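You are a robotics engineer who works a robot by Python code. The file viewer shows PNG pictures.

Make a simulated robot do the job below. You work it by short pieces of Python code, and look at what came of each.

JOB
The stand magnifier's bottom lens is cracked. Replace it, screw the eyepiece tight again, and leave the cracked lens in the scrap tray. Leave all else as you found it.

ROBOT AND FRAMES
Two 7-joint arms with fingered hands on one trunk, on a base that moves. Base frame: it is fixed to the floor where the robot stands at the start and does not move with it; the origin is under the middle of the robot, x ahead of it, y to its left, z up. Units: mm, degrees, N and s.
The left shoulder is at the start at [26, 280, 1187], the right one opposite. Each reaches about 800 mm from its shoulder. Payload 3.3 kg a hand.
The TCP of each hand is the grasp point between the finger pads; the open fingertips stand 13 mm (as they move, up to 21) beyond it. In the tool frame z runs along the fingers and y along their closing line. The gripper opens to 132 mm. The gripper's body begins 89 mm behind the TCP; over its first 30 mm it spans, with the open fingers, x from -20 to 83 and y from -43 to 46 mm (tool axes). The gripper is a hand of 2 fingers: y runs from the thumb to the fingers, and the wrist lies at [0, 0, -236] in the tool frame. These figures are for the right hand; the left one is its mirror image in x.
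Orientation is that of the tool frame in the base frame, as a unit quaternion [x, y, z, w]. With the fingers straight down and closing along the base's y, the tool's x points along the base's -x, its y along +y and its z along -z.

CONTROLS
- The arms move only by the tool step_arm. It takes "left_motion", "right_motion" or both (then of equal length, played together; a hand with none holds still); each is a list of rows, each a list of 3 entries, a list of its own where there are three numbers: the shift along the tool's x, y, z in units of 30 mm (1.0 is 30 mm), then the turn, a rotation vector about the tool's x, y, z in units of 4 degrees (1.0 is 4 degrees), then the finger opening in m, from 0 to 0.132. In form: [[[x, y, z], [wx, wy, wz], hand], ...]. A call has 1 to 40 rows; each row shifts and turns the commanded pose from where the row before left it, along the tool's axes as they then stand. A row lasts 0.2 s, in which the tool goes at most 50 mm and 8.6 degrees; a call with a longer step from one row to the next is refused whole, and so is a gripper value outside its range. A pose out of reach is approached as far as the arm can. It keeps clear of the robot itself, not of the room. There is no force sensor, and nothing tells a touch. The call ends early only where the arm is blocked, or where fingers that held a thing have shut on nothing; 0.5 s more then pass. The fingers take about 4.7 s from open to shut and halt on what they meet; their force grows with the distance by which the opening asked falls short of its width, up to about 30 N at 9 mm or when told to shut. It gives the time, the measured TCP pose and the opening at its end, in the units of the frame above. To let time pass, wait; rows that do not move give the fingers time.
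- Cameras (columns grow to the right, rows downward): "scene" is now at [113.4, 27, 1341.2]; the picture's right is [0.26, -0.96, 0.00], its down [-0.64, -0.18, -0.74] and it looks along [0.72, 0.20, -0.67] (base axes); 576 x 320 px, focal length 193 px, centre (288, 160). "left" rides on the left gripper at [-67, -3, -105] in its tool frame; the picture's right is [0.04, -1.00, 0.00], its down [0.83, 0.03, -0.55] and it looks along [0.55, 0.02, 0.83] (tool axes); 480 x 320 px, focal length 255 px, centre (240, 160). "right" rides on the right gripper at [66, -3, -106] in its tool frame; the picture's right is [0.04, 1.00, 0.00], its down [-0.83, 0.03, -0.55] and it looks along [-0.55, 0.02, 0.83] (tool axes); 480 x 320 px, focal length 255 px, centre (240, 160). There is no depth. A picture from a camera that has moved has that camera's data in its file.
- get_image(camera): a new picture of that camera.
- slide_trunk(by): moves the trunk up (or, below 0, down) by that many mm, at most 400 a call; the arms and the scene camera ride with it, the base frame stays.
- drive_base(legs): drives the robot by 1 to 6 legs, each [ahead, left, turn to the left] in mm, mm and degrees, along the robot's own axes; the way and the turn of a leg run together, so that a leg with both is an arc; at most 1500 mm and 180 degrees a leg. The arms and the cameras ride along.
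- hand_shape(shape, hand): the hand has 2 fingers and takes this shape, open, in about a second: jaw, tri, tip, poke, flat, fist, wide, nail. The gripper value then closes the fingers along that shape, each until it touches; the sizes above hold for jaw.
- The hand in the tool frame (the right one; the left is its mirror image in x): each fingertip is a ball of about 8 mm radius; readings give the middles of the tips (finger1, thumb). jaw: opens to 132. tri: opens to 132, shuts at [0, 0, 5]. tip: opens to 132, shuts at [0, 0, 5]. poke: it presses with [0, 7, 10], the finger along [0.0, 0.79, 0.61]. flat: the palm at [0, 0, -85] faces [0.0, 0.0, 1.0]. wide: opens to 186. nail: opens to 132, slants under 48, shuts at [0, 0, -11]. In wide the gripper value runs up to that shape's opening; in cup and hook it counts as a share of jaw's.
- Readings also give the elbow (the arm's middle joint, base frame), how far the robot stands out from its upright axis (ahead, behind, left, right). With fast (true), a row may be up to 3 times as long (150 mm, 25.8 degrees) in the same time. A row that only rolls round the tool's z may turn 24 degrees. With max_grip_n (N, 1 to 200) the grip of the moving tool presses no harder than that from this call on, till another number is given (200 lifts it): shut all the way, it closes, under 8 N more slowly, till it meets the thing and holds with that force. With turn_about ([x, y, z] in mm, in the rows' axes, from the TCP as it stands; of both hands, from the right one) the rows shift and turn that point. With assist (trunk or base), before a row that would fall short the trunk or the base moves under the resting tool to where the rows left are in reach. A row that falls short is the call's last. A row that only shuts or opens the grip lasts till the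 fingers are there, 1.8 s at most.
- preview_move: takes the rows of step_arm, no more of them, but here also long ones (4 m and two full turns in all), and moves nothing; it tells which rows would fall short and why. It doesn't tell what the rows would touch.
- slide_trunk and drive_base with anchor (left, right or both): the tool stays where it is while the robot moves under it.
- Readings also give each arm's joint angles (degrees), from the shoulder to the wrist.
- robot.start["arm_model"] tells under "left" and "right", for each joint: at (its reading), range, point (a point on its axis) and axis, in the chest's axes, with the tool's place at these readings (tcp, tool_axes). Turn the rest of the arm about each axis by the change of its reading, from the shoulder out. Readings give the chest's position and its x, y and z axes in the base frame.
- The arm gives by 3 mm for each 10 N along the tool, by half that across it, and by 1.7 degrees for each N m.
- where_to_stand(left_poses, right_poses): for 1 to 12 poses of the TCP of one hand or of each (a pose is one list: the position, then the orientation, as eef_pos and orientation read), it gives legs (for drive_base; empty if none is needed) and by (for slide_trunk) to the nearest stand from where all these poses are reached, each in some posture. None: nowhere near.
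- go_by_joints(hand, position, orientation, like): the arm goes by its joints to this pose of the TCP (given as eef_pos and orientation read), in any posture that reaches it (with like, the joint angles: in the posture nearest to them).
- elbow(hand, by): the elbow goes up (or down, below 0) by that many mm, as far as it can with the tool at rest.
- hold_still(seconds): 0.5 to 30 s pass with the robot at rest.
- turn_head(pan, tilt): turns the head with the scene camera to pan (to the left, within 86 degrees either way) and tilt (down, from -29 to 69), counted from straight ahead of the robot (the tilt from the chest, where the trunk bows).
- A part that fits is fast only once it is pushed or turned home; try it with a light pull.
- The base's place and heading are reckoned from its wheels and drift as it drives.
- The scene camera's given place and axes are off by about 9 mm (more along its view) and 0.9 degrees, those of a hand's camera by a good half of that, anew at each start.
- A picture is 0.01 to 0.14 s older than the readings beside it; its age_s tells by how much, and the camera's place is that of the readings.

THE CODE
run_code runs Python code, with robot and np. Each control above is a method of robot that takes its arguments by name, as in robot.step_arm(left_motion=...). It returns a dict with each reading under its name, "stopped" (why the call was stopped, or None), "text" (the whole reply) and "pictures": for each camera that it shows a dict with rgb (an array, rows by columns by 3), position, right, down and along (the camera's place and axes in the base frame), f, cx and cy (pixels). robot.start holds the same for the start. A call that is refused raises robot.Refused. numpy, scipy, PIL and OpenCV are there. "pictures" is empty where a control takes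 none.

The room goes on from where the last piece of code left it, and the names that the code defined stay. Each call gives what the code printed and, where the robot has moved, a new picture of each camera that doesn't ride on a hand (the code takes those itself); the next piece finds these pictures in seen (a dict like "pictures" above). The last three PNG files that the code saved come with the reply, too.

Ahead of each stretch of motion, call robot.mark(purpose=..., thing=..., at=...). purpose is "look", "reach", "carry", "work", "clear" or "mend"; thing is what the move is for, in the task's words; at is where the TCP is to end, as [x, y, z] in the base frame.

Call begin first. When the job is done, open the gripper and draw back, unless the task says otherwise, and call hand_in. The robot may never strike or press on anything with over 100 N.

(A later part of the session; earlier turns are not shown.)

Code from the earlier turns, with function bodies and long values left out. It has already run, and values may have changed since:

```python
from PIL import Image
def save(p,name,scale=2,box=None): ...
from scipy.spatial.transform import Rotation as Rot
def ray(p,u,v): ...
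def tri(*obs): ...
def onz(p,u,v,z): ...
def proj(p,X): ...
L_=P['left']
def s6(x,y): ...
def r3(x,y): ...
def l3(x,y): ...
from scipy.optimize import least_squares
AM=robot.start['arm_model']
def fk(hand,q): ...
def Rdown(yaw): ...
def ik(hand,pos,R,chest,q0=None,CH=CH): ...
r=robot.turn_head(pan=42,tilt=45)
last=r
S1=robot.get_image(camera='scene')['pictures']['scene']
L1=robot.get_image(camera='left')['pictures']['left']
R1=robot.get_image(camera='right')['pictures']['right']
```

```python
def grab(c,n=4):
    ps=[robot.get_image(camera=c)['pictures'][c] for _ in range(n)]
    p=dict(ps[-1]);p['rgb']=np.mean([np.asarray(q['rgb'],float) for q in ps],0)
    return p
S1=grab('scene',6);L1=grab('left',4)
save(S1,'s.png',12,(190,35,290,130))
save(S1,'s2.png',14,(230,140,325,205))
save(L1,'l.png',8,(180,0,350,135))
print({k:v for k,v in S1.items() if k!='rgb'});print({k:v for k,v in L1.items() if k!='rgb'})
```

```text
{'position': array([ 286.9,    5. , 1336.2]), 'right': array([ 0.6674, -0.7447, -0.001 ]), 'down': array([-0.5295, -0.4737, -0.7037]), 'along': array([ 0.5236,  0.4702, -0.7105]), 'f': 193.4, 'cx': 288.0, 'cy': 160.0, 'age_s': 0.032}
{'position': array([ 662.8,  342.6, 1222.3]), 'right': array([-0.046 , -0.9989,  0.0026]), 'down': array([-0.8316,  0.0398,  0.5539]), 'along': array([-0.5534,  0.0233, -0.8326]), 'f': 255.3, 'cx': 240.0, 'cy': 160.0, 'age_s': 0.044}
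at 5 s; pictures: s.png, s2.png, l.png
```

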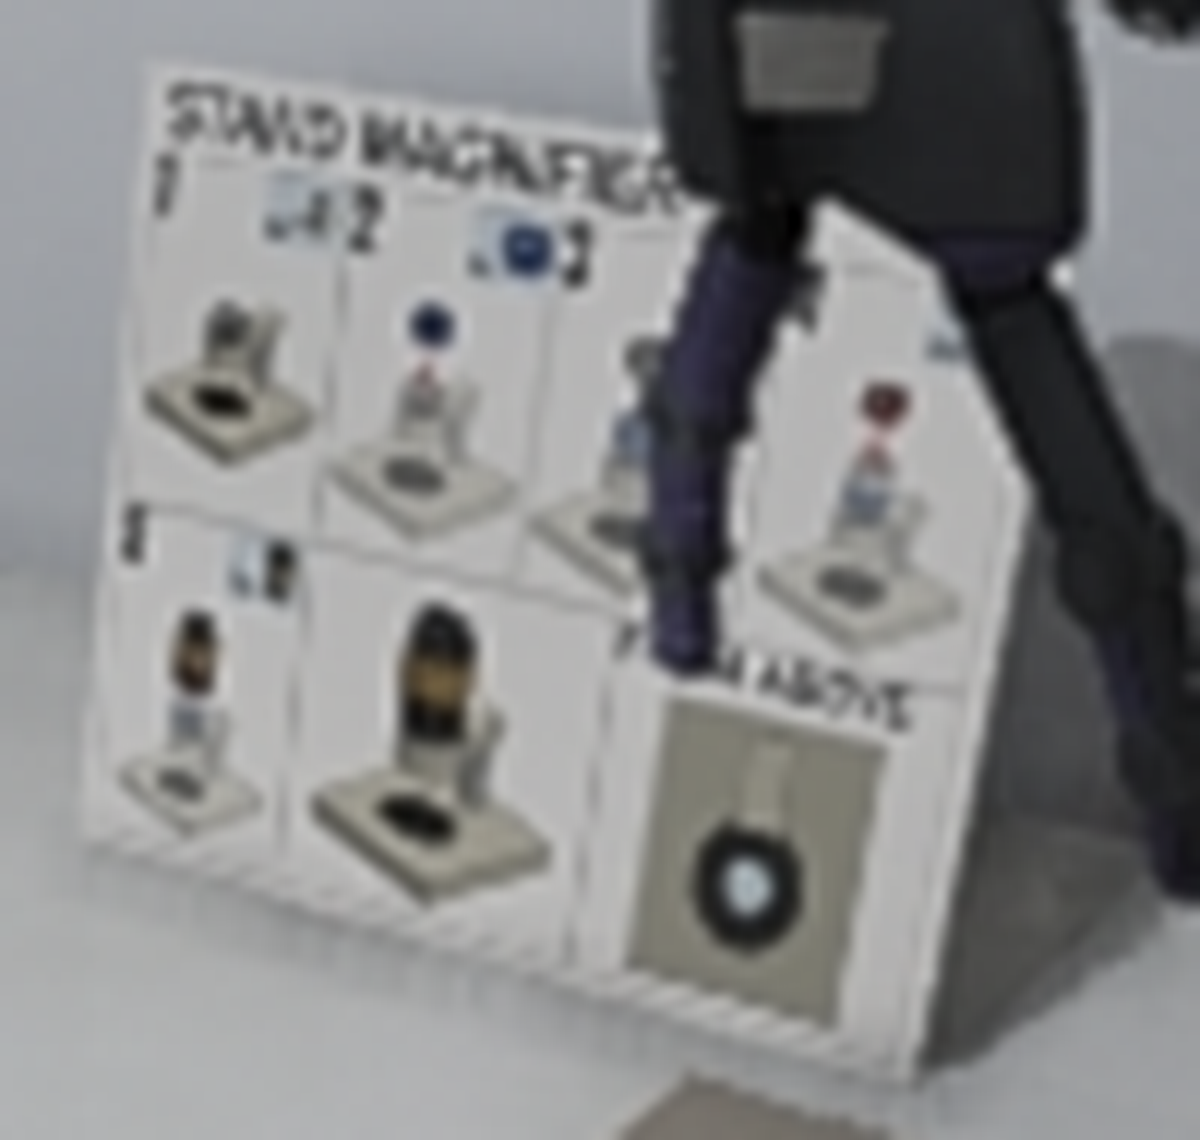

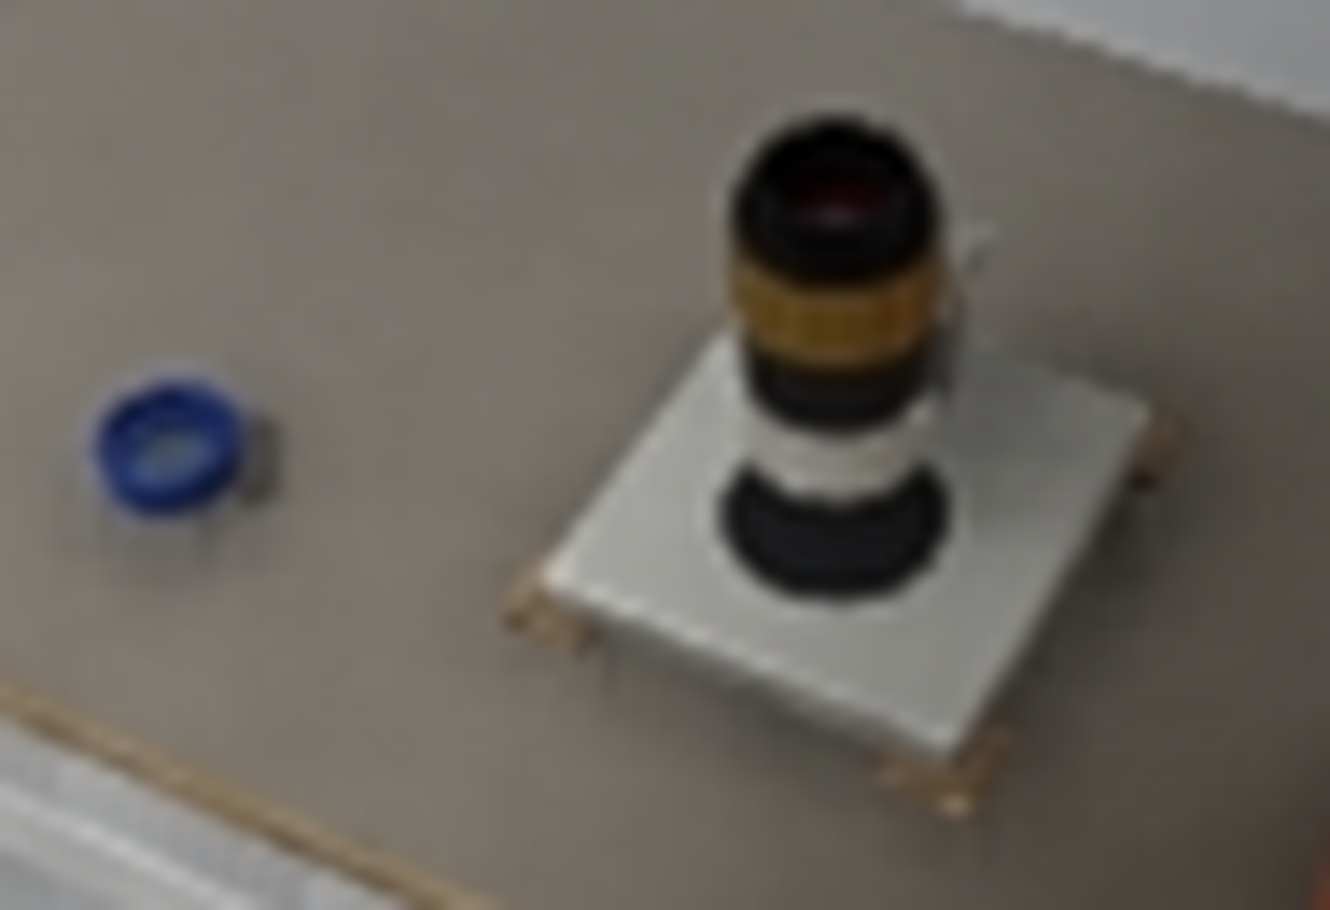

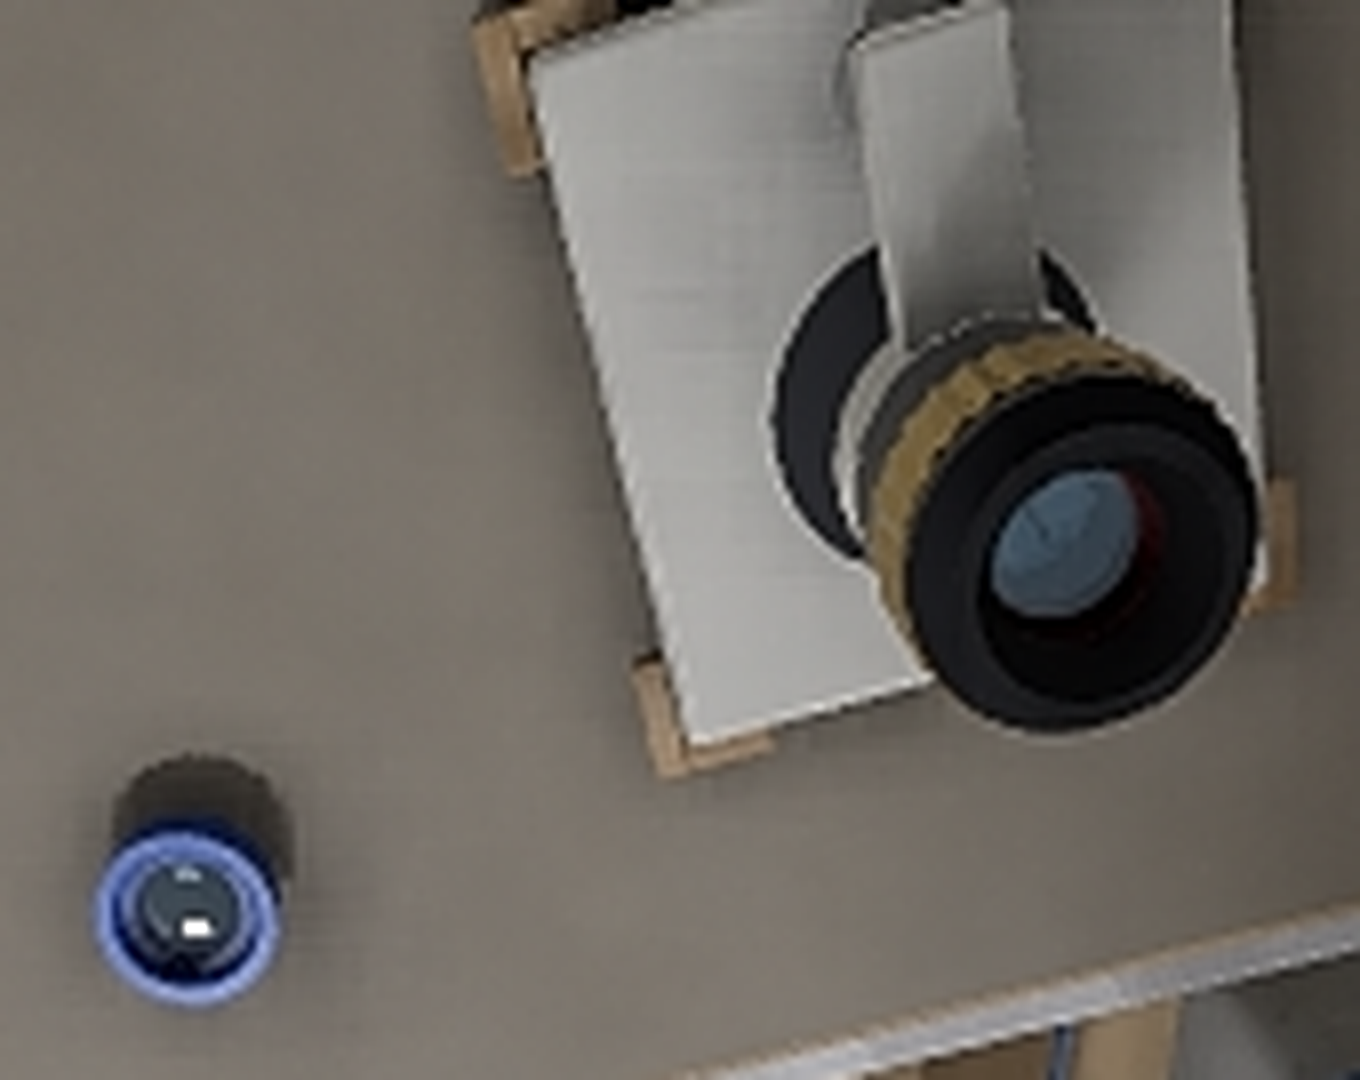

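```python
def s14(x,y):return (S1,230+x/14,140+y/14)
def l8(x,y):return (L1,180+x/8,y/8)
print('base NL',tri(s14(543,578),l8(695,745)))
print('base NR',tri(s14(950,748),l8(1268,578),(R1,890/2,138/2)))
print('base FR',tri(s14(1150,402),(R1,864/2,279/2)))
print('lens top',tri(s14(168,437),l8(187,919)))
print('eye top',tri(s14(835,178),l8(1104,572)))
print('disc',tri(s14(835,515),l8(940,402)))
print('mat NL',tri((S1,581/3,516/3),(L1,406/3,503/3)),tri((L_,421/3,136/3),(L1,406/3,503/3)))
print('mat NR',tri((S1,1155/3,780/3),(R1,504/2,108/2)))
for a,b in [((1000,568),(775,238)),((1135,613),(590,275)),((1113,703),(572,143)),((962,643),(780,100))]:
    print('tray',tri((S1,a[0]/3,a[1]/3),(R1,b[0]/2,b[1]/2)))
from PIL import ImageDraw
def pose(r,h='left'): return np.array(r[h+'_eef_pos'],float),Rot.from_quat(r[h+'_orientation']).as_matrix()
r=robot.get_image(camera='left');print(r.keys());print(r['text'])
p,R=pose(last)
print('cam in tool',R.T@(L1['position']-p),R.T@L1['right'],R.T@L1['down'],R.T@L1['along'])
im=Image.fromarray(L1['rgb'].astype(np.uint8)).resize((1440,960),Image.LANCZOS);d=ImageDraw.Draw(im)
for t in last['left_fingertips']:
    c=p+R@np.array(t);v=c-L1['position'];v/=np.linalg.norm(v);a=np.cross(v,[1,0,0]);a/=np.linalg.norm(a);b=np.cross(v,a)
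    d.line([tuple(3*proj(L1,c+8*(a*np.cos(s)+b*np.sin(s)))) for s in np.linspace(0,6.3,40)],fill='yellow')
im.save('l.png')
```

```text
base NL (array([533.1, 307.9, 850.7]), [0.5, 0.5])
base NR (array([557.8, 210.1, 859.4]), [4.9, 3.7, 5.6])
base FR (array([655.2, 230. , 875.5]), [5.6, 5.6])
lens top (array([503.1, 406.3, 850.2]), [0.1, 0.1])
eye top (array([590.1, 268.4, 960.3]), [1.9, 1.9])
disc (array([590.5, 268.4, 853.3]), [1.7, 1.7])
mat NL (array([397. , 547.8, 830.8]), [2.7, 2.7]) (array([408.1, 539.1, 850.5]), [1.0, 1.0])
mat NR (array([545.4, -57.6, 863.8]), [3.0, 3.0])
tray (array([609.3, 127.3, 906.5]), [6.9, 6.9])
tray (array([655.7,  13.9, 888.8]), [2.8, 2.8])
tray (array([562.1, -10.1, 890. ]), [0.9, 0.9])
tray (array([528.9, 111.2, 890.2]), [3.1, 3.1])
dict_keys(['stopped', 'text', 'taken', 'pictures'])
taken
cam in tool [ -68.799338     -2.53533399 -105.532664  ] [ 4.20071558e-02 -9.99079128e-01 -5.14013716e-04] [ 0.83285654  0.03536488 -0.55231071] [0.55182585 0.02275581 0.83365917]
at 5 s; pictures: l.png
```

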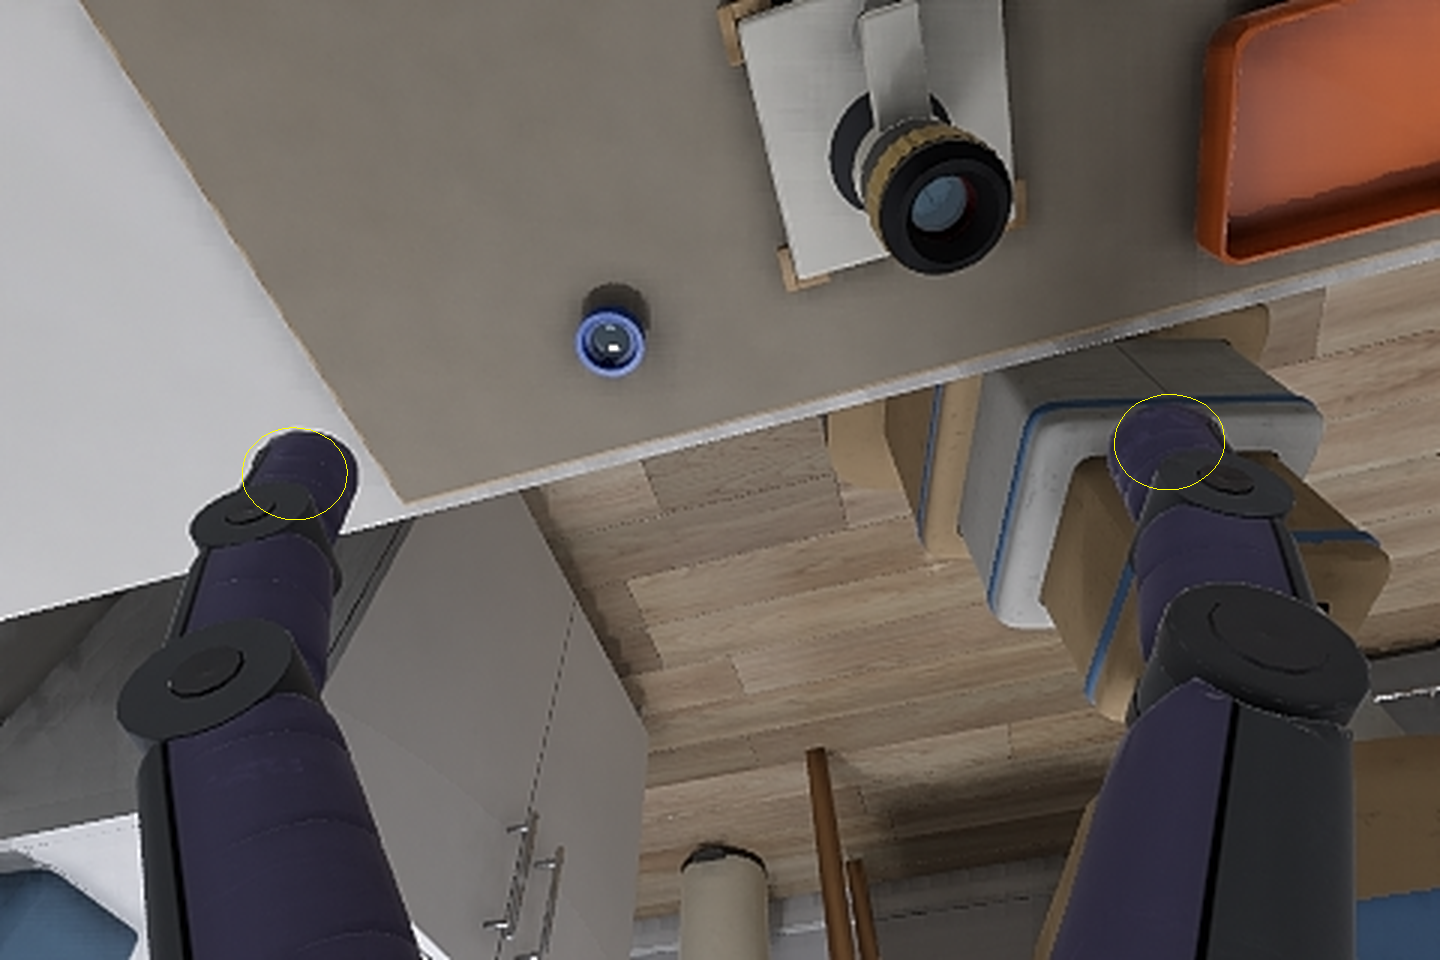

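```python
from scipy.spatial.transform import Slerp
CT=np.array([-67.3,-2.7,-105.4])
CR=np.array([[0.0420,-0.99908,-0.0005],[0.83286,0.03536,-0.55231],[0.55183,0.02276,0.83366]]).T
CR=Rot.from_matrix(CR).as_matrix()
def camR(p): return Rot.from_matrix(np.array([p['right'],p['down'],p['along']]).T).as_matrix()
def tool_from_cam(p):
    R=camR(p)@CR.T;return p['position']-R@CT,R
def yawof(R): return np.degrees(np.arctan2(-R[0,1],R[1,1]))
cp,cR=tool_from_cam(L1)
cmd=dict(p=cp.copy(),yaw=yawof(cR),w=132.)
print(cmd, cR[:,2])
def rows_for(path):
    rows=[];p=cmd['p'];yaw=cmd['yaw']
    for (q,y,w) in path:
        d=Rdown(yaw).T@(np.array(q,float)-p)
        rows.append([list(map(float,d/30)),[0.,0.,float(-(y-yaw)/4)],float(w)/1000])
        p=np.array(q,float);yaw=y
    return rows
def play(path,**k):
    global last
    for i in range(0,len(path),40):
        pp=path[i:i+40]
        last=robot.step_arm(left_motion=rows_for(pp),**k)
        cmd.update(p=np.array(pp[-1][0],float),yaw=pp[-1][1],w=pp[-1][2])
        if last['stopped']: print('STOPPED',last['stopped']);break
    p,R=pose(last)
    print('t',last['time'],'cmd',cmd['p'].round(1),round(cmd['yaw'],1),'| read',p,round(yawof(R),1),'w',last['left_width'],last['left_fingertips'],last['left_joint angles'])
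    return last
def seg(a,b,n,ease=True):
    out=[]
    for i in range(1,n+1):
        s=i/n
        if ease: s=0.5*s+0.5*(s*s*(3-2*s))
        out.append((np.array(a[0],float)*(1-s)+np.array(b[0],float)*s,a[1]*(1-s)+b[1]*s,b[2]))
    return out
def cur(): return (cmd['p'].copy(),cmd['yaw'],cmd['w'])
V={}
def look(name,n=3,show=True,box=None,scale=3):
    p=grab('left',n);p['cmd']=cur();p['read']={k:v for k,v in last.items() if k not in('pictures','text')};V[name]=p
    tp,tR=tool_from_cam(p);print(name,'tool by cam',tp.round(2),round(yawof(tR),2),tR[:,2].round(4))
    if show: save(p,name+'.png',scale,box)
    return p
look('v0',show=False)
robot.mark(purpose='reach',thing='eyepiece',at=[590,268,1005])
play(seg(cur(),([590,268,1005],-25,80),9))
look('v1');
```

```text
{'p': array([ 595.30025194,  345.35817499, 1117.02931803]), 'yaw': np.float64(-0.22932922410943393), 'w': 132.0} [-0.00200407 -0.00200606 -0.99999598]
v0 tool by cam [ 595.3   345.36 1117.03] -0.23 [-0.002 -0.002 -1.   ]
t 6.8 cmd [ 590.  268. 1005.] -25.0 | read [ 589.1  267.6 1005.3] -25.0 w 79.7 [[0.6, 47.6, 5.0], [-0.2, -48.9, 5.6]] [138.1, 36.2, -134.1, 104.7, -68.4, 31.6, -144.6]
v1 tool by cam [ 588.55  267.77 1006.29] -24.86 [-0.004  -0.0017 -1.    ]
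at 7 s; pictures: scene, v1.png
```

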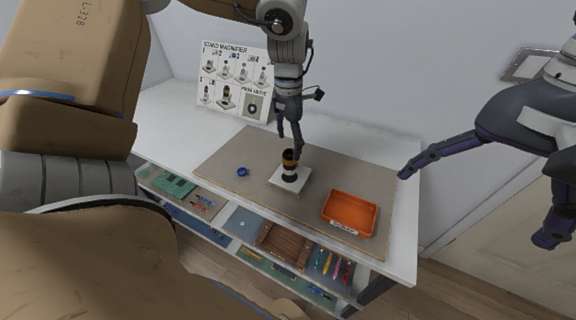

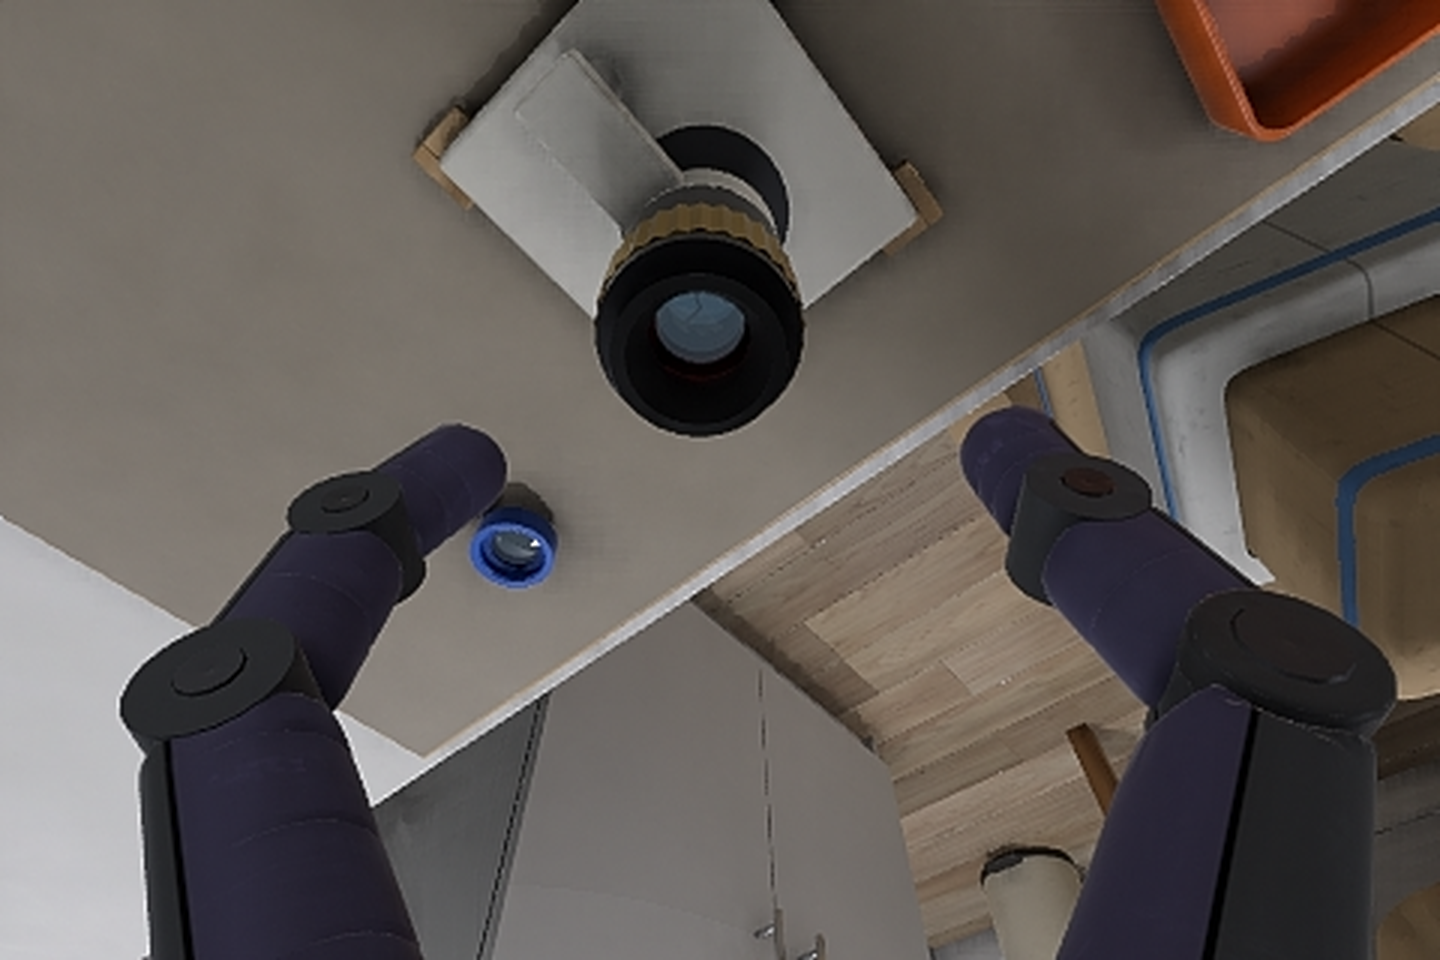

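```python
def zoom(p,name,box,scale,gamma=1.0,over=None):
    a=(255*(np.asarray(p['rgb'],float)/255)**gamma).clip(0,255).astype(np.uint8)
    im=Image.fromarray(a).crop(box);im=im.resize((im.width*scale,im.height*scale),Image.BICUBIC)
    d=ImageDraw.Draw(im)
    for pts,col in (over or []):
        d.line([((u-box[0])*scale,(v-box[1])*scale) for u,v in pts],fill=col)
    im.save(name)
def circ(p,c,r,n=72): return [proj(p,np.array(c)+r*np.array([np.cos(s),np.sin(s),0])) for s in np.linspace(0,2*np.pi,n+1)]
v1=V['v1']
def a3(x,y,n='v1'):return (V[n],x/3,y/3)
print('lens top',tri(l8(187,919),a3(513,553)))
print('mat NL',tri((L1,406/3,503/3),a3(424,757)))
print('base FL',tri(l8(530,72),a3(441,166)))
print('base NR',tri(l8(1268,578),a3(920,215)))
print('arm corner',tri(l8(1003,8),a3(567,54)))
print('eye top',tri(l8(1104,572),a3(699,354)))
zoom(v1,'a.png',(180,30,290,155),9,0.5)
zoom(L1,'b.png',(270,20,345,100),12,0.5)
S2=grab('scene',4)
zoom(S2,'c.png',(255,110,325,200),11,0.8)
```

```text
lens top (array([509.6, 403.8, 865.3]), [0.1, 0.1])
mat NL (array([407.4, 540.5, 849.6]), [0.2, 0.2])
base FL (array([643.3, 335. , 863.3]), [0.1, 0.1])
base NR (array([561.5, 209.5, 860.8]), [0.4, 0.4])
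arm corner (array([650.3, 274.8, 912.3]), [0.0, 0.0])
eye top (array([593.9, 269.8, 970.2]), [0.1, 0.1])
at 7 s; pictures: a.png, b.png, c.png
```

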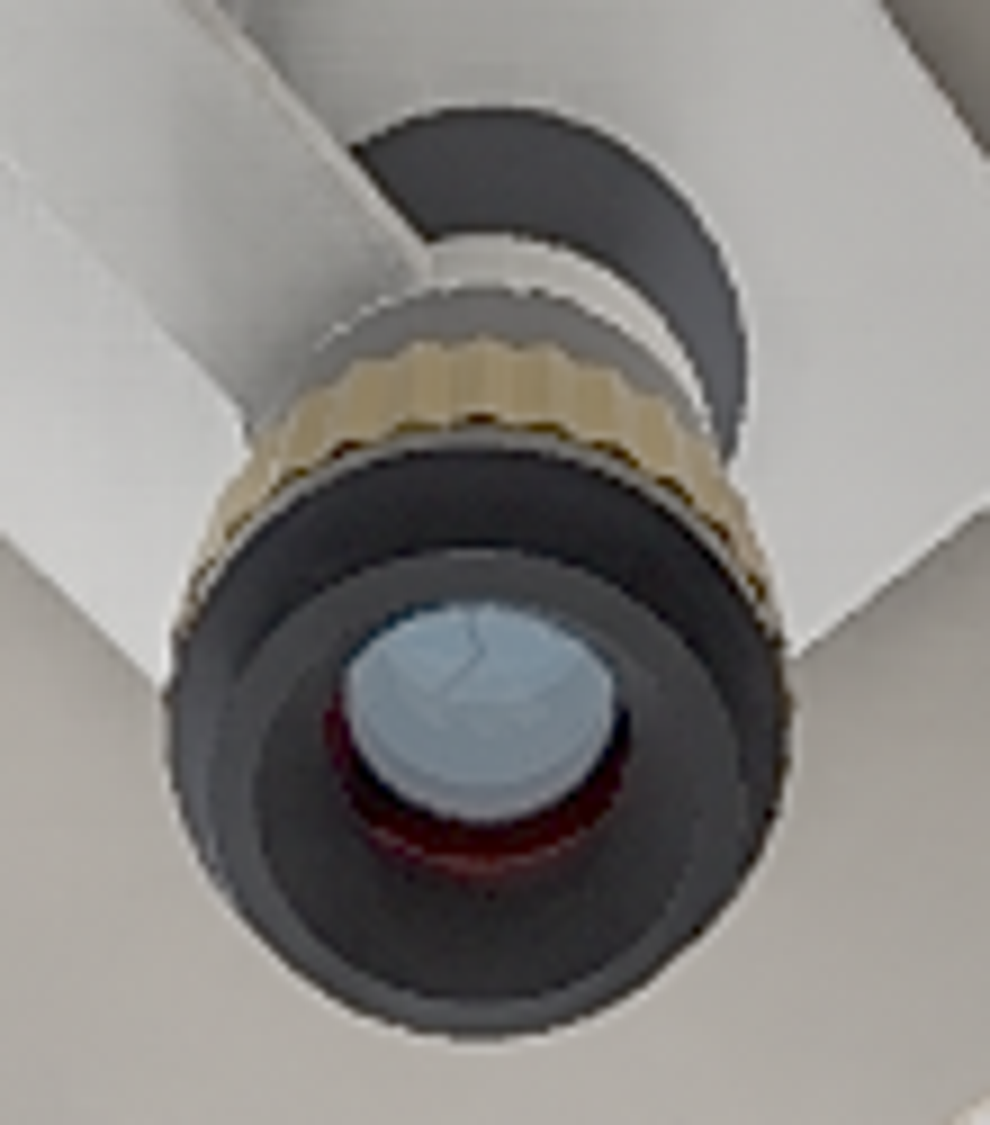

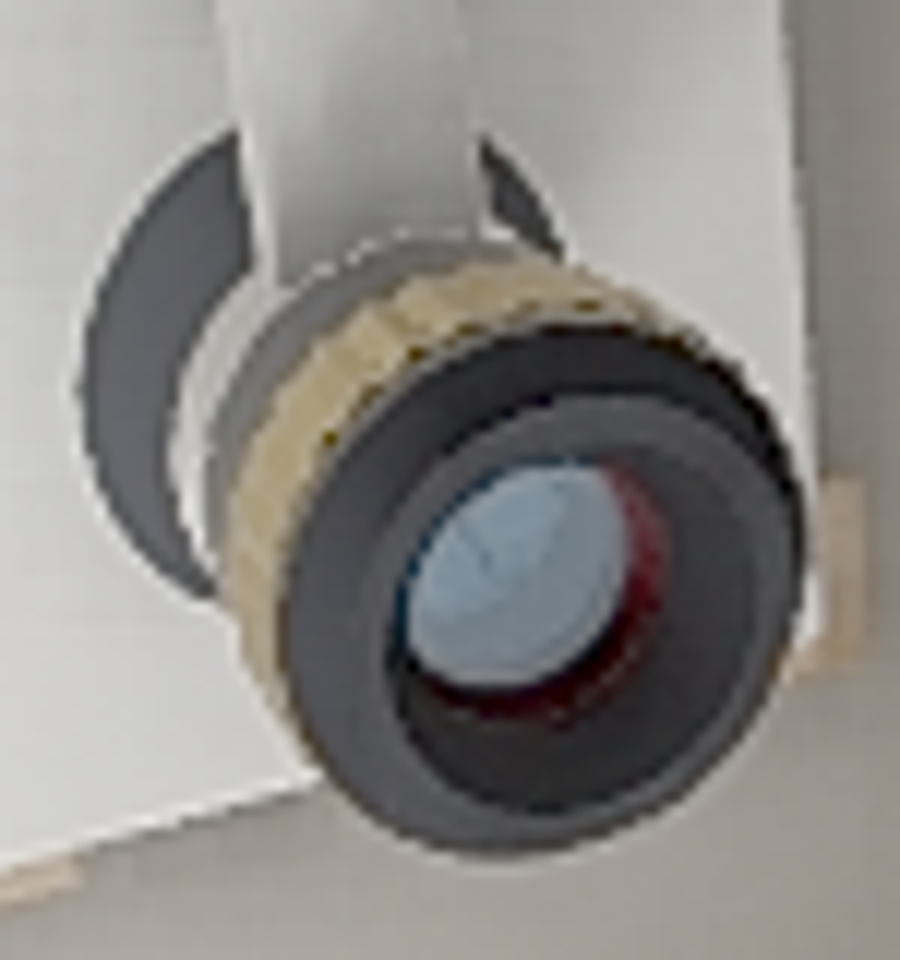

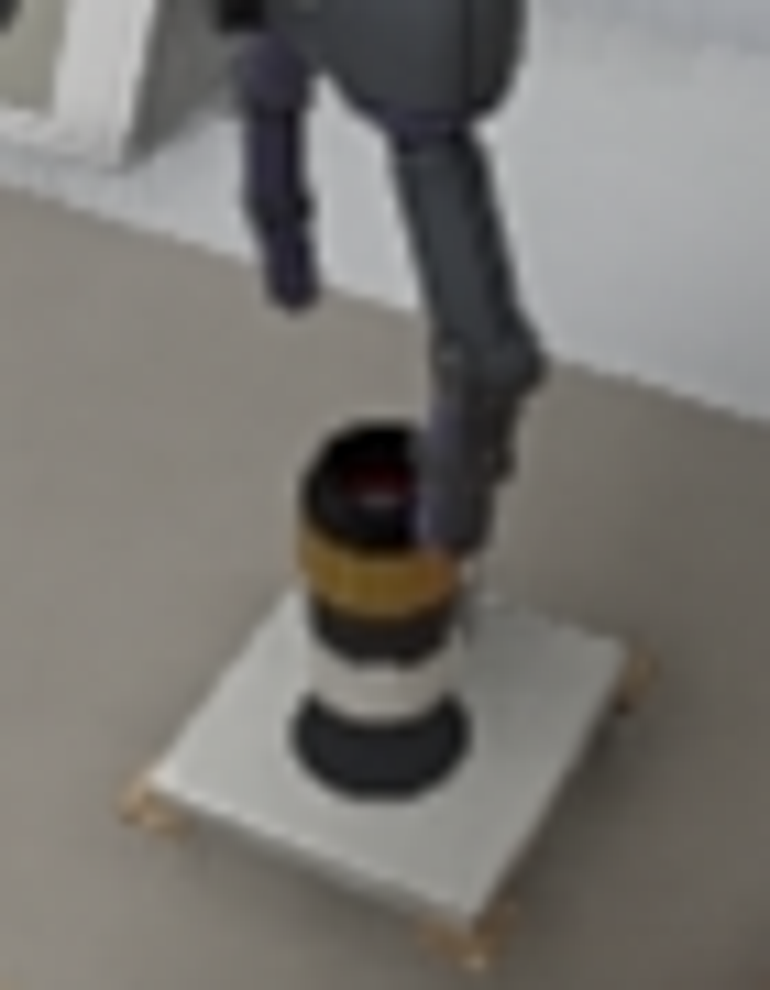

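```python
def pz(pts,box,s): return [(box[0]+x/s,box[1]+y/s) for x,y in pts]
def planepts(p,pts,z):
    pts=np.array(pts,float)
    d=p['along'][None]+np.outer((pts[:,0]-p['cx'])/p['f'],p['right'])+np.outer((pts[:,1]-p['cy'])/p['f'],p['down'])
    t=(z-p['position'][2])/d[:,2]
    return p['position'][None]+d*t[:,None],t
def cres(p,pts,c,r):
    X,t=planepts(p,pts,c[2]);return (np.hypot(X[:,0]-c[0],X[:,1]-c[1])-r)*p['f']/t
bA=(180,30);bB=(270,20)
obs={
'rim_in':[(v1,pz([(480,549),(252,790),(708,790),(480,1000),(320,940),(640,938)],bA,9)),(L1,pz([(610,392),(385,640),(560,815),(775,560),(430,760),(720,735)],bB,12))],
'shoulder':[(v1,pz([(480,446),(300,500),(660,502),(205,605),(755,610)],bA,9)),(L1,pz([(590,323),(400,405),(290,600),(700,348),(320,500)],bB,12))],
'disc':[(v1,pz([(500,106),(355,147),(650,160),(745,360),(715,240)],bA,9)),(L1,pz([(235,130),(82,390),(130,235),(115,520),(200,595),(490,140),(555,240)],bB,12))],
'tube_bot':[(v1,pz([(490,287),(620,325),(350,325),(700,415)],bA,9)),(L1,pz([(430,240),(300,285),(210,440)],bB,12))],
'hold_bot':[(v1,pz([(500,232),(620,268),(700,360)],bA,9)),(L1,pz([(245,275),(168,420),(185,545)],bB,12))],
}
def f(x):
    o=[]
    for i,(k,vs) in enumerate(obs.items()):
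        for p,pts in vs:o+=list(cres(p,pts,[x[0],x[1],x[2+2*i]],x[3+2*i]))
    return o
s=least_squares(f,[594,270,970,16,958,23,862,25,912,23,890,23]);print(s.x.round(1),np.std(s.fun))
ax=s.x[:2]
def zon(p,u,v,r,ax):
    o,d=ray(p,u,v);a=d[:2]@d[:2];b=2*d[:2]@(o[:2]-ax);c=(o[:2]-ax)@(o[:2]-ax)-r*r
    t=(-b-np.sqrt(b*b-4*a*c))/2/a;return round((o+t*d)[2],1)
print('band',zon(v1,*pz([(480,418)],bA,9)[0],23.5,ax),zon(v1,*pz([(485,337)],bA,9)[0],23.5,ax))
p,R=pose(last)
for t in last['left_fingertips']: print((proj(S2,p+R@np.array(t))-[255,110])*11)
print((proj(S2,[*ax,970])-[255,110])*11,(proj(S2,[*ax,862])-[255,110])*11)
def sph(p,c,r=8):
    v=c-p['position'];v/=np.linalg.norm(v);a=np.cross(v,[1,0,0]);a/=np.linalg.norm(a);b=np.cross(v,a)
    return [proj(p,c+r*(a*np.cos(s)+b*np.sin(s))) for s in np.linspace(0,6.3,40)]
tp,tR=tool_from_cam(v1)
zoom(v1,'a.png',(120,110,370,200),6,0.7,[(sph(v1,tp+tR@np.array(t)),'yellow') for t in [[0,48,5],[0,-48.5,5]]])
```

```text
[593.5 269.9 968.9  15.9 962.6  21.1 865.6  26.3 913.1  20.2 900.   21.8] 0.5192277651267072
band 965.1 945.0
[313.4594481  243.69152098]
[475.70587394 478.80552688]
[393.00425947 430.4495318 ] [389.70544707 705.35936639]
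at 7 s; pictures: a.png
```

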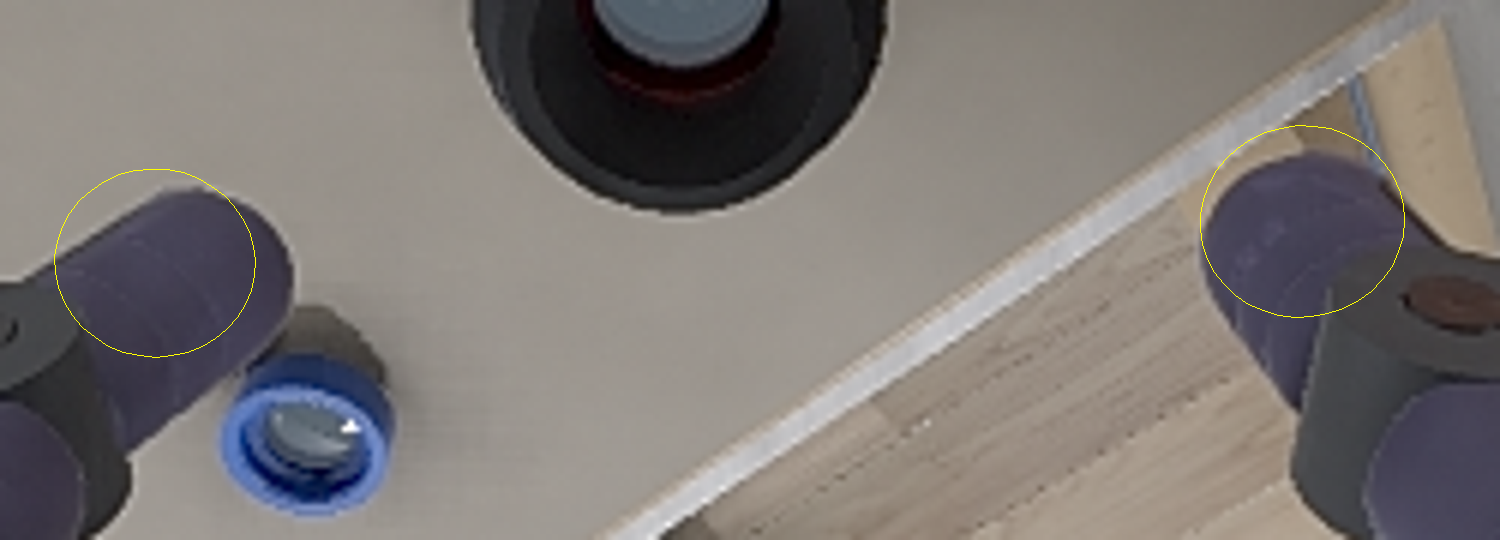

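```python
import cv2
from scipy.ndimage import map_coordinates, gaussian_filter
def toolpose(p):
    a,Ra=tool_from_cam(p);b,Rb=pose(p['read'])
    return (a+b)/2,Rot.from_matrix([Ra,Rb]).mean().as_matrix()
HE=np.zeros(6)
def cal(p,he=None,dv=None):
    he=HE if he is None else he
    if 'tp' not in p: p['tp']=toolpose(p)
    t,R=p['tp']
    if dv is None: dv=p.get('dv')
    if dv is not None: t=t+dv[:3];R=Rot.from_rotvec(np.radians(dv[3:])).as_matrix()@R
    C=R@CR@Rot.from_rotvec(np.radians(he[3:])).as_matrix()
    return dict(position=t+R@(CT+he[:3]),right=C[:,0],down=C[:,1],along=C[:,2],f=p['f'],cx=p['cx'],cy=p['cy'],rgb=p['rgb'],t=t,R=R)
def sres(c,pts,centre,r=8.):
    o=[]
    for u,v in pts:
        a,d=ray(c,u,v);w=centre-a;o.append(np.linalg.norm(w-d*(w@d))-r)
    return np.array(o)
PT={'lens':[('v0',180+187/8,919/8),('v1',120+305/6,110+450/6)],'matNL':[('v0',406/3,503/3),('v1',424/3,757/3)],
'FL':[('v0',180+530/8,72/8),('v1',441/3,166/3)],'NR':[('v0',180+1268/8,578/8),('v1',920/3,215/3)],'arm':[('v0',180+1003/8,1),('v1',567/3,18)]}
TIPS=[('v1',[0,48,5],pz([(200,189),(255,208),(285,243),(294,280),(280,325)],(120,110),6)),
('v1',[0,-48.5,5],pz([(1310,153),(1250,168),(1212,205),(1201,245),(1360,166)],(120,110),6)),
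('v0',[0,74,5],pz([(305,431),(345,445),(357,472),(272,441)],(0,0),3)),('v0',[0,-74.7,5],pz([(1165,404),(1122,420),(1109,447),(1205,416)],(0,0),3))]
obs2={k:[('v1' if p is v1 else 'v0',pts) for p,pts in vs] for k,vs in obs.items()}
names=['v0','v1']
X0=[tri(*[(V[n],u,v) for n,u,v in o])[0] for o in PT.values()]
def f(x):
    he=x[:6];dv=x[6:18].reshape(2,6);cc=x[18:30];X=x[30:].reshape(-1,3)
    C={n:cal(V[n],he,dv[i]) for i,n in enumerate(names)}
    o=list(he/[3,3,3,.35,.35,.35])+list((dv/[.5,.5,.5,.1,.1,.1]).ravel())
    for i,(k,vs) in enumerate(obs2.items()):
        for n,pts in vs:o+=list(cres(C[n],pts,[cc[0],cc[1],cc[2+2*i]],cc[3+2*i])/0.6)
    for Xi,ob in zip(X,PT.values()):
        for n,u,v in ob:o+=list((proj(C[n],Xi)-[u,v])/0.6)
    for n,t,pts in TIPS:o+=list(sres(C[n],pts,C[n]['t']+C[n]['R']@np.array(t))/0.5)
    return o
s2=least_squares(f,np.r_[np.zeros(18),s.x,np.ravel(X0)])
print(s2.x[:6].round(2),s2.x[6:18].round(2),s2.x[18:30].round(1),s2.x[30:].reshape(-1,3).round(1),np.std(s2.fun),s2.fun[-18:].round(1))
cov=np.linalg.inv(s2.jac.T@s2.jac);print(np.sqrt(np.diag(cov))[[0,1,2,18,19,20]])
HE=s2.x[:6].copy();ax=s2.x[18:20]
c=cal(v1)
for r_ in [21.5,22,22.5]:print(r_,zon(c,*pz([(480,418)],bA,9)[0],r_,ax),zon(c,*pz([(485,337)],bA,9)[0],r_,ax))
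# scene cam, shifted
for y in [283,365,430,497]:
    print(zon(S1,230+835/14+1.9,140+y/14-3.8,22,ax))
```

```text
[-3.26  2.35 -3.04  0.3   0.32 -0.17] [-0.07  0.    0.01 -0.03 -0.01 -0.01  0.07 -0.   -0.01  0.   -0.01  0.01] [597.3 269.8 969.2  16.1 962.4  21.3 863.7  26.9 912.9  20.7 899.1  22.3] [[512.3 404.4 864.5]
 [407.7 542.5 846. ]
 [647.7 335.7 861.5]
 [564.8 207.7 857.9]
 [655.  275.  911.4]] 0.5807108108494717 [ 0.3  0.6  0.9  0.9  0.4 -0.1 -0.1  0.3  0.4  0.4 -0.3 -0.4 -1.   0.6
 -1.  -0.   0.6  0.1]
[0.49405284 0.56882465 0.45241938 0.72984714 0.48574518 1.57228358]
21.5 957.2 935.1
22 959.0 937.2
22.5 960.8 939.3
960.8
937.4
917.7
896.4
at 7 s; pictures: none, as the robot has not moved
```

```python
robot.mark(purpose='reach',thing='eyepiece',at=[597.3,269.8,953])
play(seg(cur(),([598.2,270.0,953],-40,56),7))
v2=look('v2')
c=cal(v2)
zoom(c,'a.png',(150,70,340,230),7,0.6,[(sph(c,c['t']+c['R']@np.array(t)),'yellow') for t in [[0,36,5],[0,-36.5,5]]]+[(circ(c,[*ax,969.2],16.1),'cyan'),(circ(c,[*ax,962.4],21.3),'cyan')])
```

```text
t 9.3 cmd [598.2 270.  953. ] -40.0 | read [596.5 270.  954.2] -40.1 w 56.1 [[-0.2, 35.2, 4.8], [0.2, -36.0, 4.7]] [129.2, 37.3, -133.2, 103.9, -65.3, 23.9, -159.3]
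v2 tool by cam [597.32 270.54 953.19] -40.12 [-0.0034 -0.0018 -1.    ]
at 9 s; pictures: scene, v2.png, a.png
```

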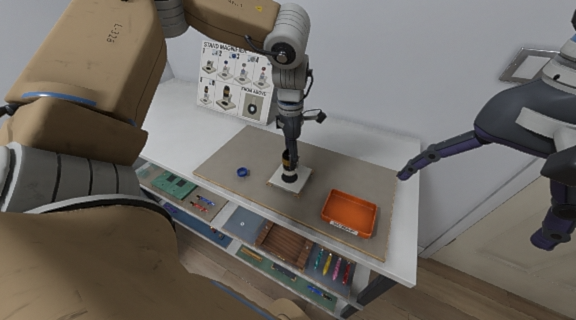

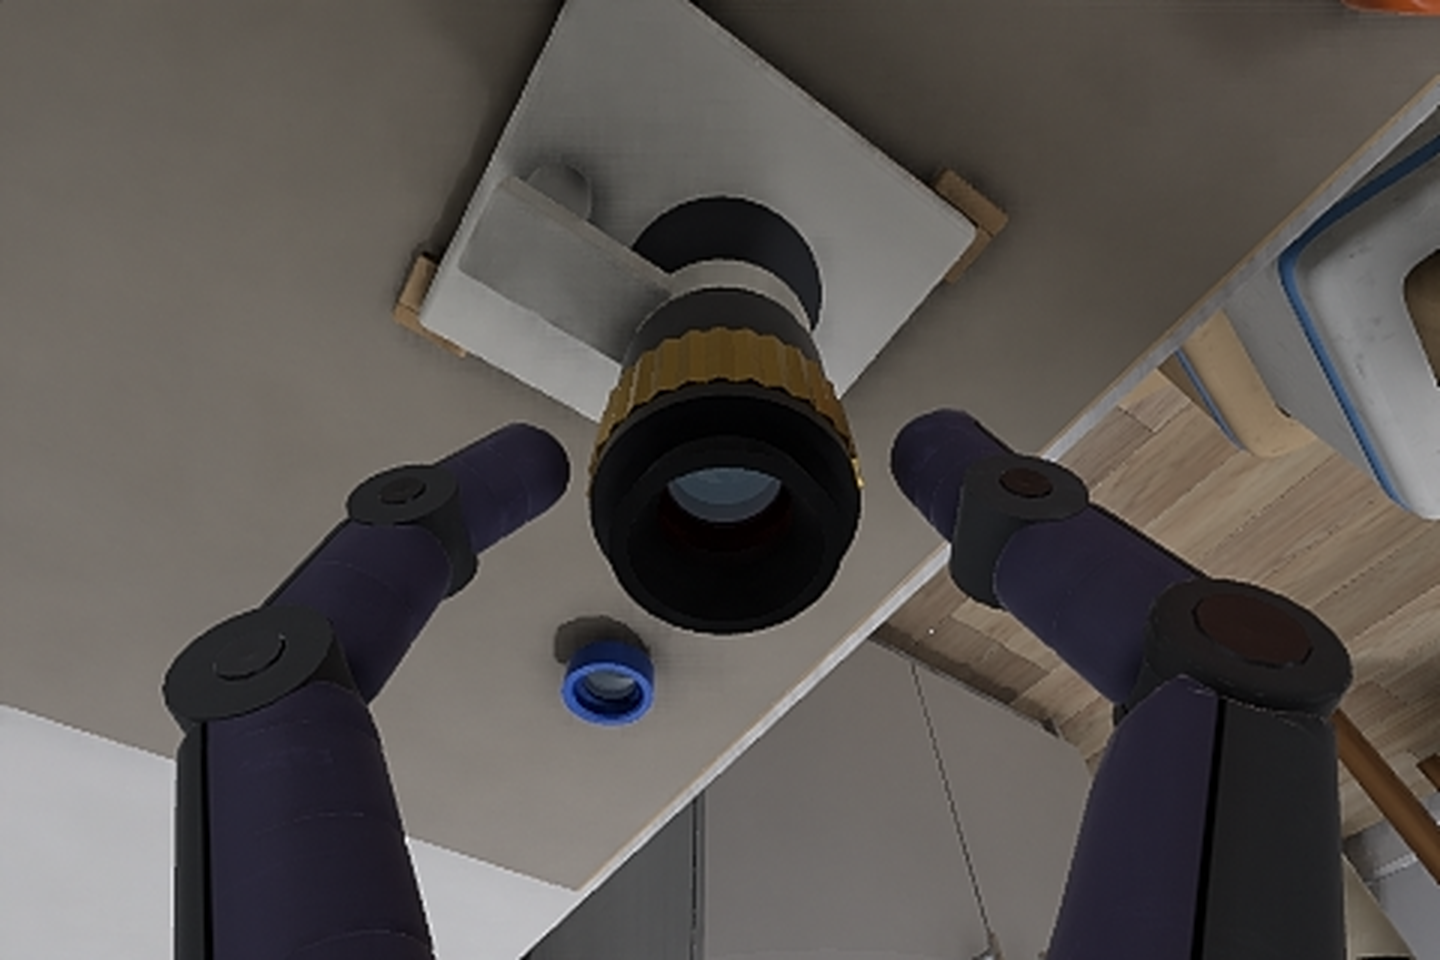

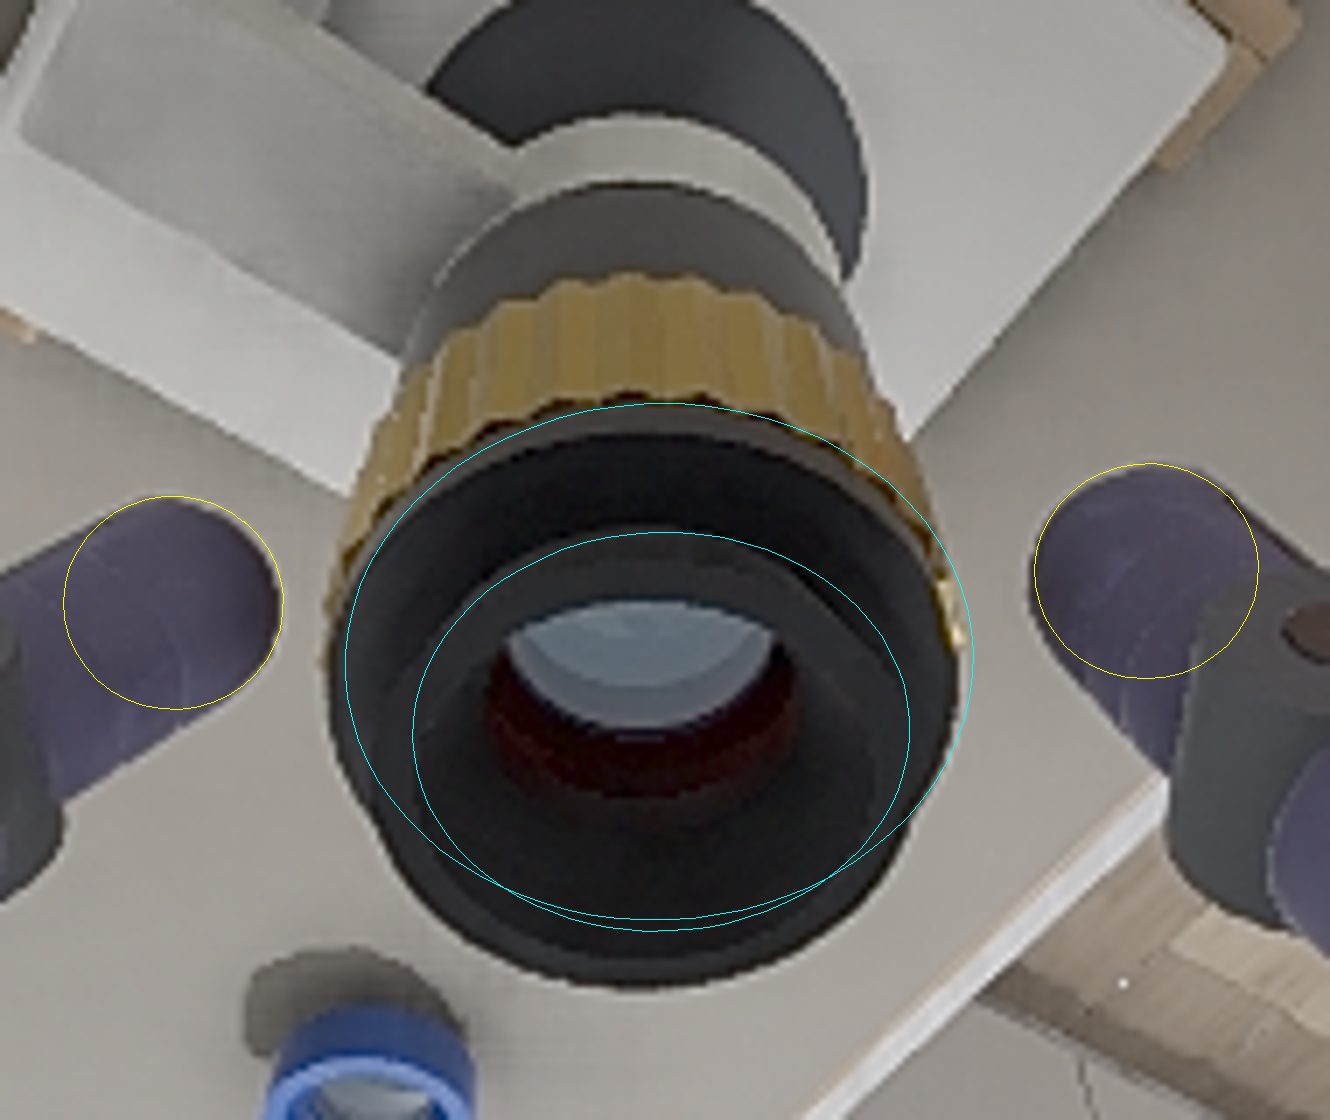

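```python
b2=(150,70)
obs2['rim_in'].append(('v2',pz([(640,561),(640,958),(402,770),(880,770),(480,900),(800,895)],b2,7)))
obs2['shoulder'].append(('v2',pz([(640,431),(480,470),(800,468),(380,555),(905,548)],b2,7)))
obs2['disc'].append(('v2',pz([(428,92),(520,8),(770,10),(845,100),(868,200)],b2,7)+[(724/3,196/3)]))
obs2['tube_bot'].append(('v2',pz([(640,181),(520,210),(440,275),(760,210),(830,275)],b2,7)))
obs2['hold_bot'].append(('v2',pz([(640,112),(520,147),(760,150),(830,245)],b2,7)))
PT['lens'].append(('v2',608/3,693/3));PT['matNL'].append(('v2',579/3,891/3));PT['FL'].append(('v2',418/3,321/3));PT['NR'].append(('v2',150+1230/7,70+50/7));PT['arm'].append(('v2',503/3,180/3))
TIPS+=[('v2',[0,35.8,5],pz([(160,497),(235,520),(272,570),(280,610),(262,665)],b2,7)),('v2',[0,-36.3,5],pz([(1150,465),(1080,485),(1040,530),(1029,580)],b2,7))]
def BA(names,cc0):
    X0=[tri(*[(cal(V[n]),u,v) for n,u,v in o])[0] for o in PT.values()]
    nv=len(names);k=6+6*nv;nc=len(cc0)
    def f(x):
        he=x[:6];dv=x[6:k].reshape(nv,6);cc=x[k:k+nc];X=x[k+nc:].reshape(-1,3)
        C={n:cal(V[n],he,dv[i]) for i,n in enumerate(names)}
        o=list(he/[3,3,3,.35,.35,.35])+list((dv/[.5,.5,.5,.1,.1,.1]).ravel())
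        for i,(kk,vs) in enumerate(obs2.items()):
            for n,pts in vs:o+=list(cres(C[n],pts,[cc[0],cc[1],cc[2+2*i]],cc[3+2*i])/0.6)
        for Xi,ob in zip(X,PT.values()):
            for n,u,v in ob:o+=list((proj(C[n],Xi)-[u,v])/0.6)
        for n,t,pts in TIPS:o+=list(sres(C[n],pts,C[n]['t']+C[n]['R']@np.array(t))/1.0)
        return o
    s2=least_squares(f,np.r_[np.zeros(k),cc0,np.ravel(X0)])
    cov=np.sqrt(np.diag(np.linalg.inv(s2.jac.T@s2.jac)))
    print('he',s2.x[:6].round(2),cov[:6].round(2),'\ndv',s2.x[6:k].reshape(nv,6).round(2),'\ncc',s2.x[k:k+nc].round(1),cov[k:k+3].round(2),'\n',dict(zip(PT,s2.x[k+nc:].reshape(-1,3).round(1).tolist())),np.std(s2.fun))
    return s2.x[:6],s2.x[6:k].reshape(nv,6),s2.x[k:k+nc],s2.x[k+nc:].reshape(-1,3),s2
he,dv,cc,X,ss=BA(['v0','v1','v2'],s2.x[18:30])
c=cal(v2,he,dv[2]);print(c['t'],'axis in tool',c['R'].T@(np.array([cc[0],cc[1],948])-c['t']))
```

```text
he [-3.36  1.81 -2.91  0.27  0.13 -0.11] [0.6  0.52 0.69 0.18 0.18 0.19] 
dv [[-0.13  0.16 -0.14 -0.05  0.01  0.  ]
 [-0.32  0.95 -0.17  0.04  0.04 -0.01]
 [ 0.45 -1.11  0.31 -0.04 -0.08  0.01]] 
cc [597.2 270.6 969.7  15.9 962.8  21.1 866.1  26.6 915.5  20.9 898.3  21.4] [0.6  0.47 1.05] 
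 {'lens': [512.8, 405.1, 865.5], 'matNL': [408.3, 543.1, 847.2], 'FL': [647.8, 336.1, 863.6], 'NR': [566.0, 210.2, 863.3], 'arm': [654.6, 275.4, 908.9]} 0.748666519417486
[597.36041462 269.16277107 954.00840288] axis in tool [1.06233722 1.05911454 6.00543918]
at 9 s; pictures: none, as the robot has not moved
```

```python
HE=he.copy()
robot.mark(purpose='reach',thing='eyepiece',at=[598,271.3,953])
play([([598.0,271.3,953],-40,48),([598.0,271.3,953],-40,0)],max_grip_n=200)
g0=look('g0',box=(120,40,360,260),scale=5)
robot.mark(purpose='work',thing='eyepiece',at=[598,271.3,953])
play(seg(cur(),(cmd['p'],50,0),7))
g1=look('g1');
```

```text
t 10.5 cmd [598.  271.3 953. ] -40 | read [597.3 269.1 952.1] -40.1 w 41.8 [[0.6, 27.1, 3.7], [0.0, -27.4, 3.8]] [129.2, 37.5, -133.2, 104.3, -65.3, 23.6, -159.1]
g0 tool by cam [597.05 269.26 953.63] -40.05 [-0.0016 -0.001  -1.    ]
t 12.3 cmd [598.  271.3 953. ] 50.0 | read [597.4 270.6 953.5] 50.3 w 41.6 [[0.6, 27.1, 3.7], [0.0, -27.4, 3.8]] [122.3, 41.2, -120.8, 102.5, -75.7, 19.8, -71.9]
g1 tool by cam [597.66 270.41 953.64] 50.32 [-9.0e-04 -2.1e-03 -1.0e+00]
at 12 s; pictures: scene, g0.png, g1.png
```

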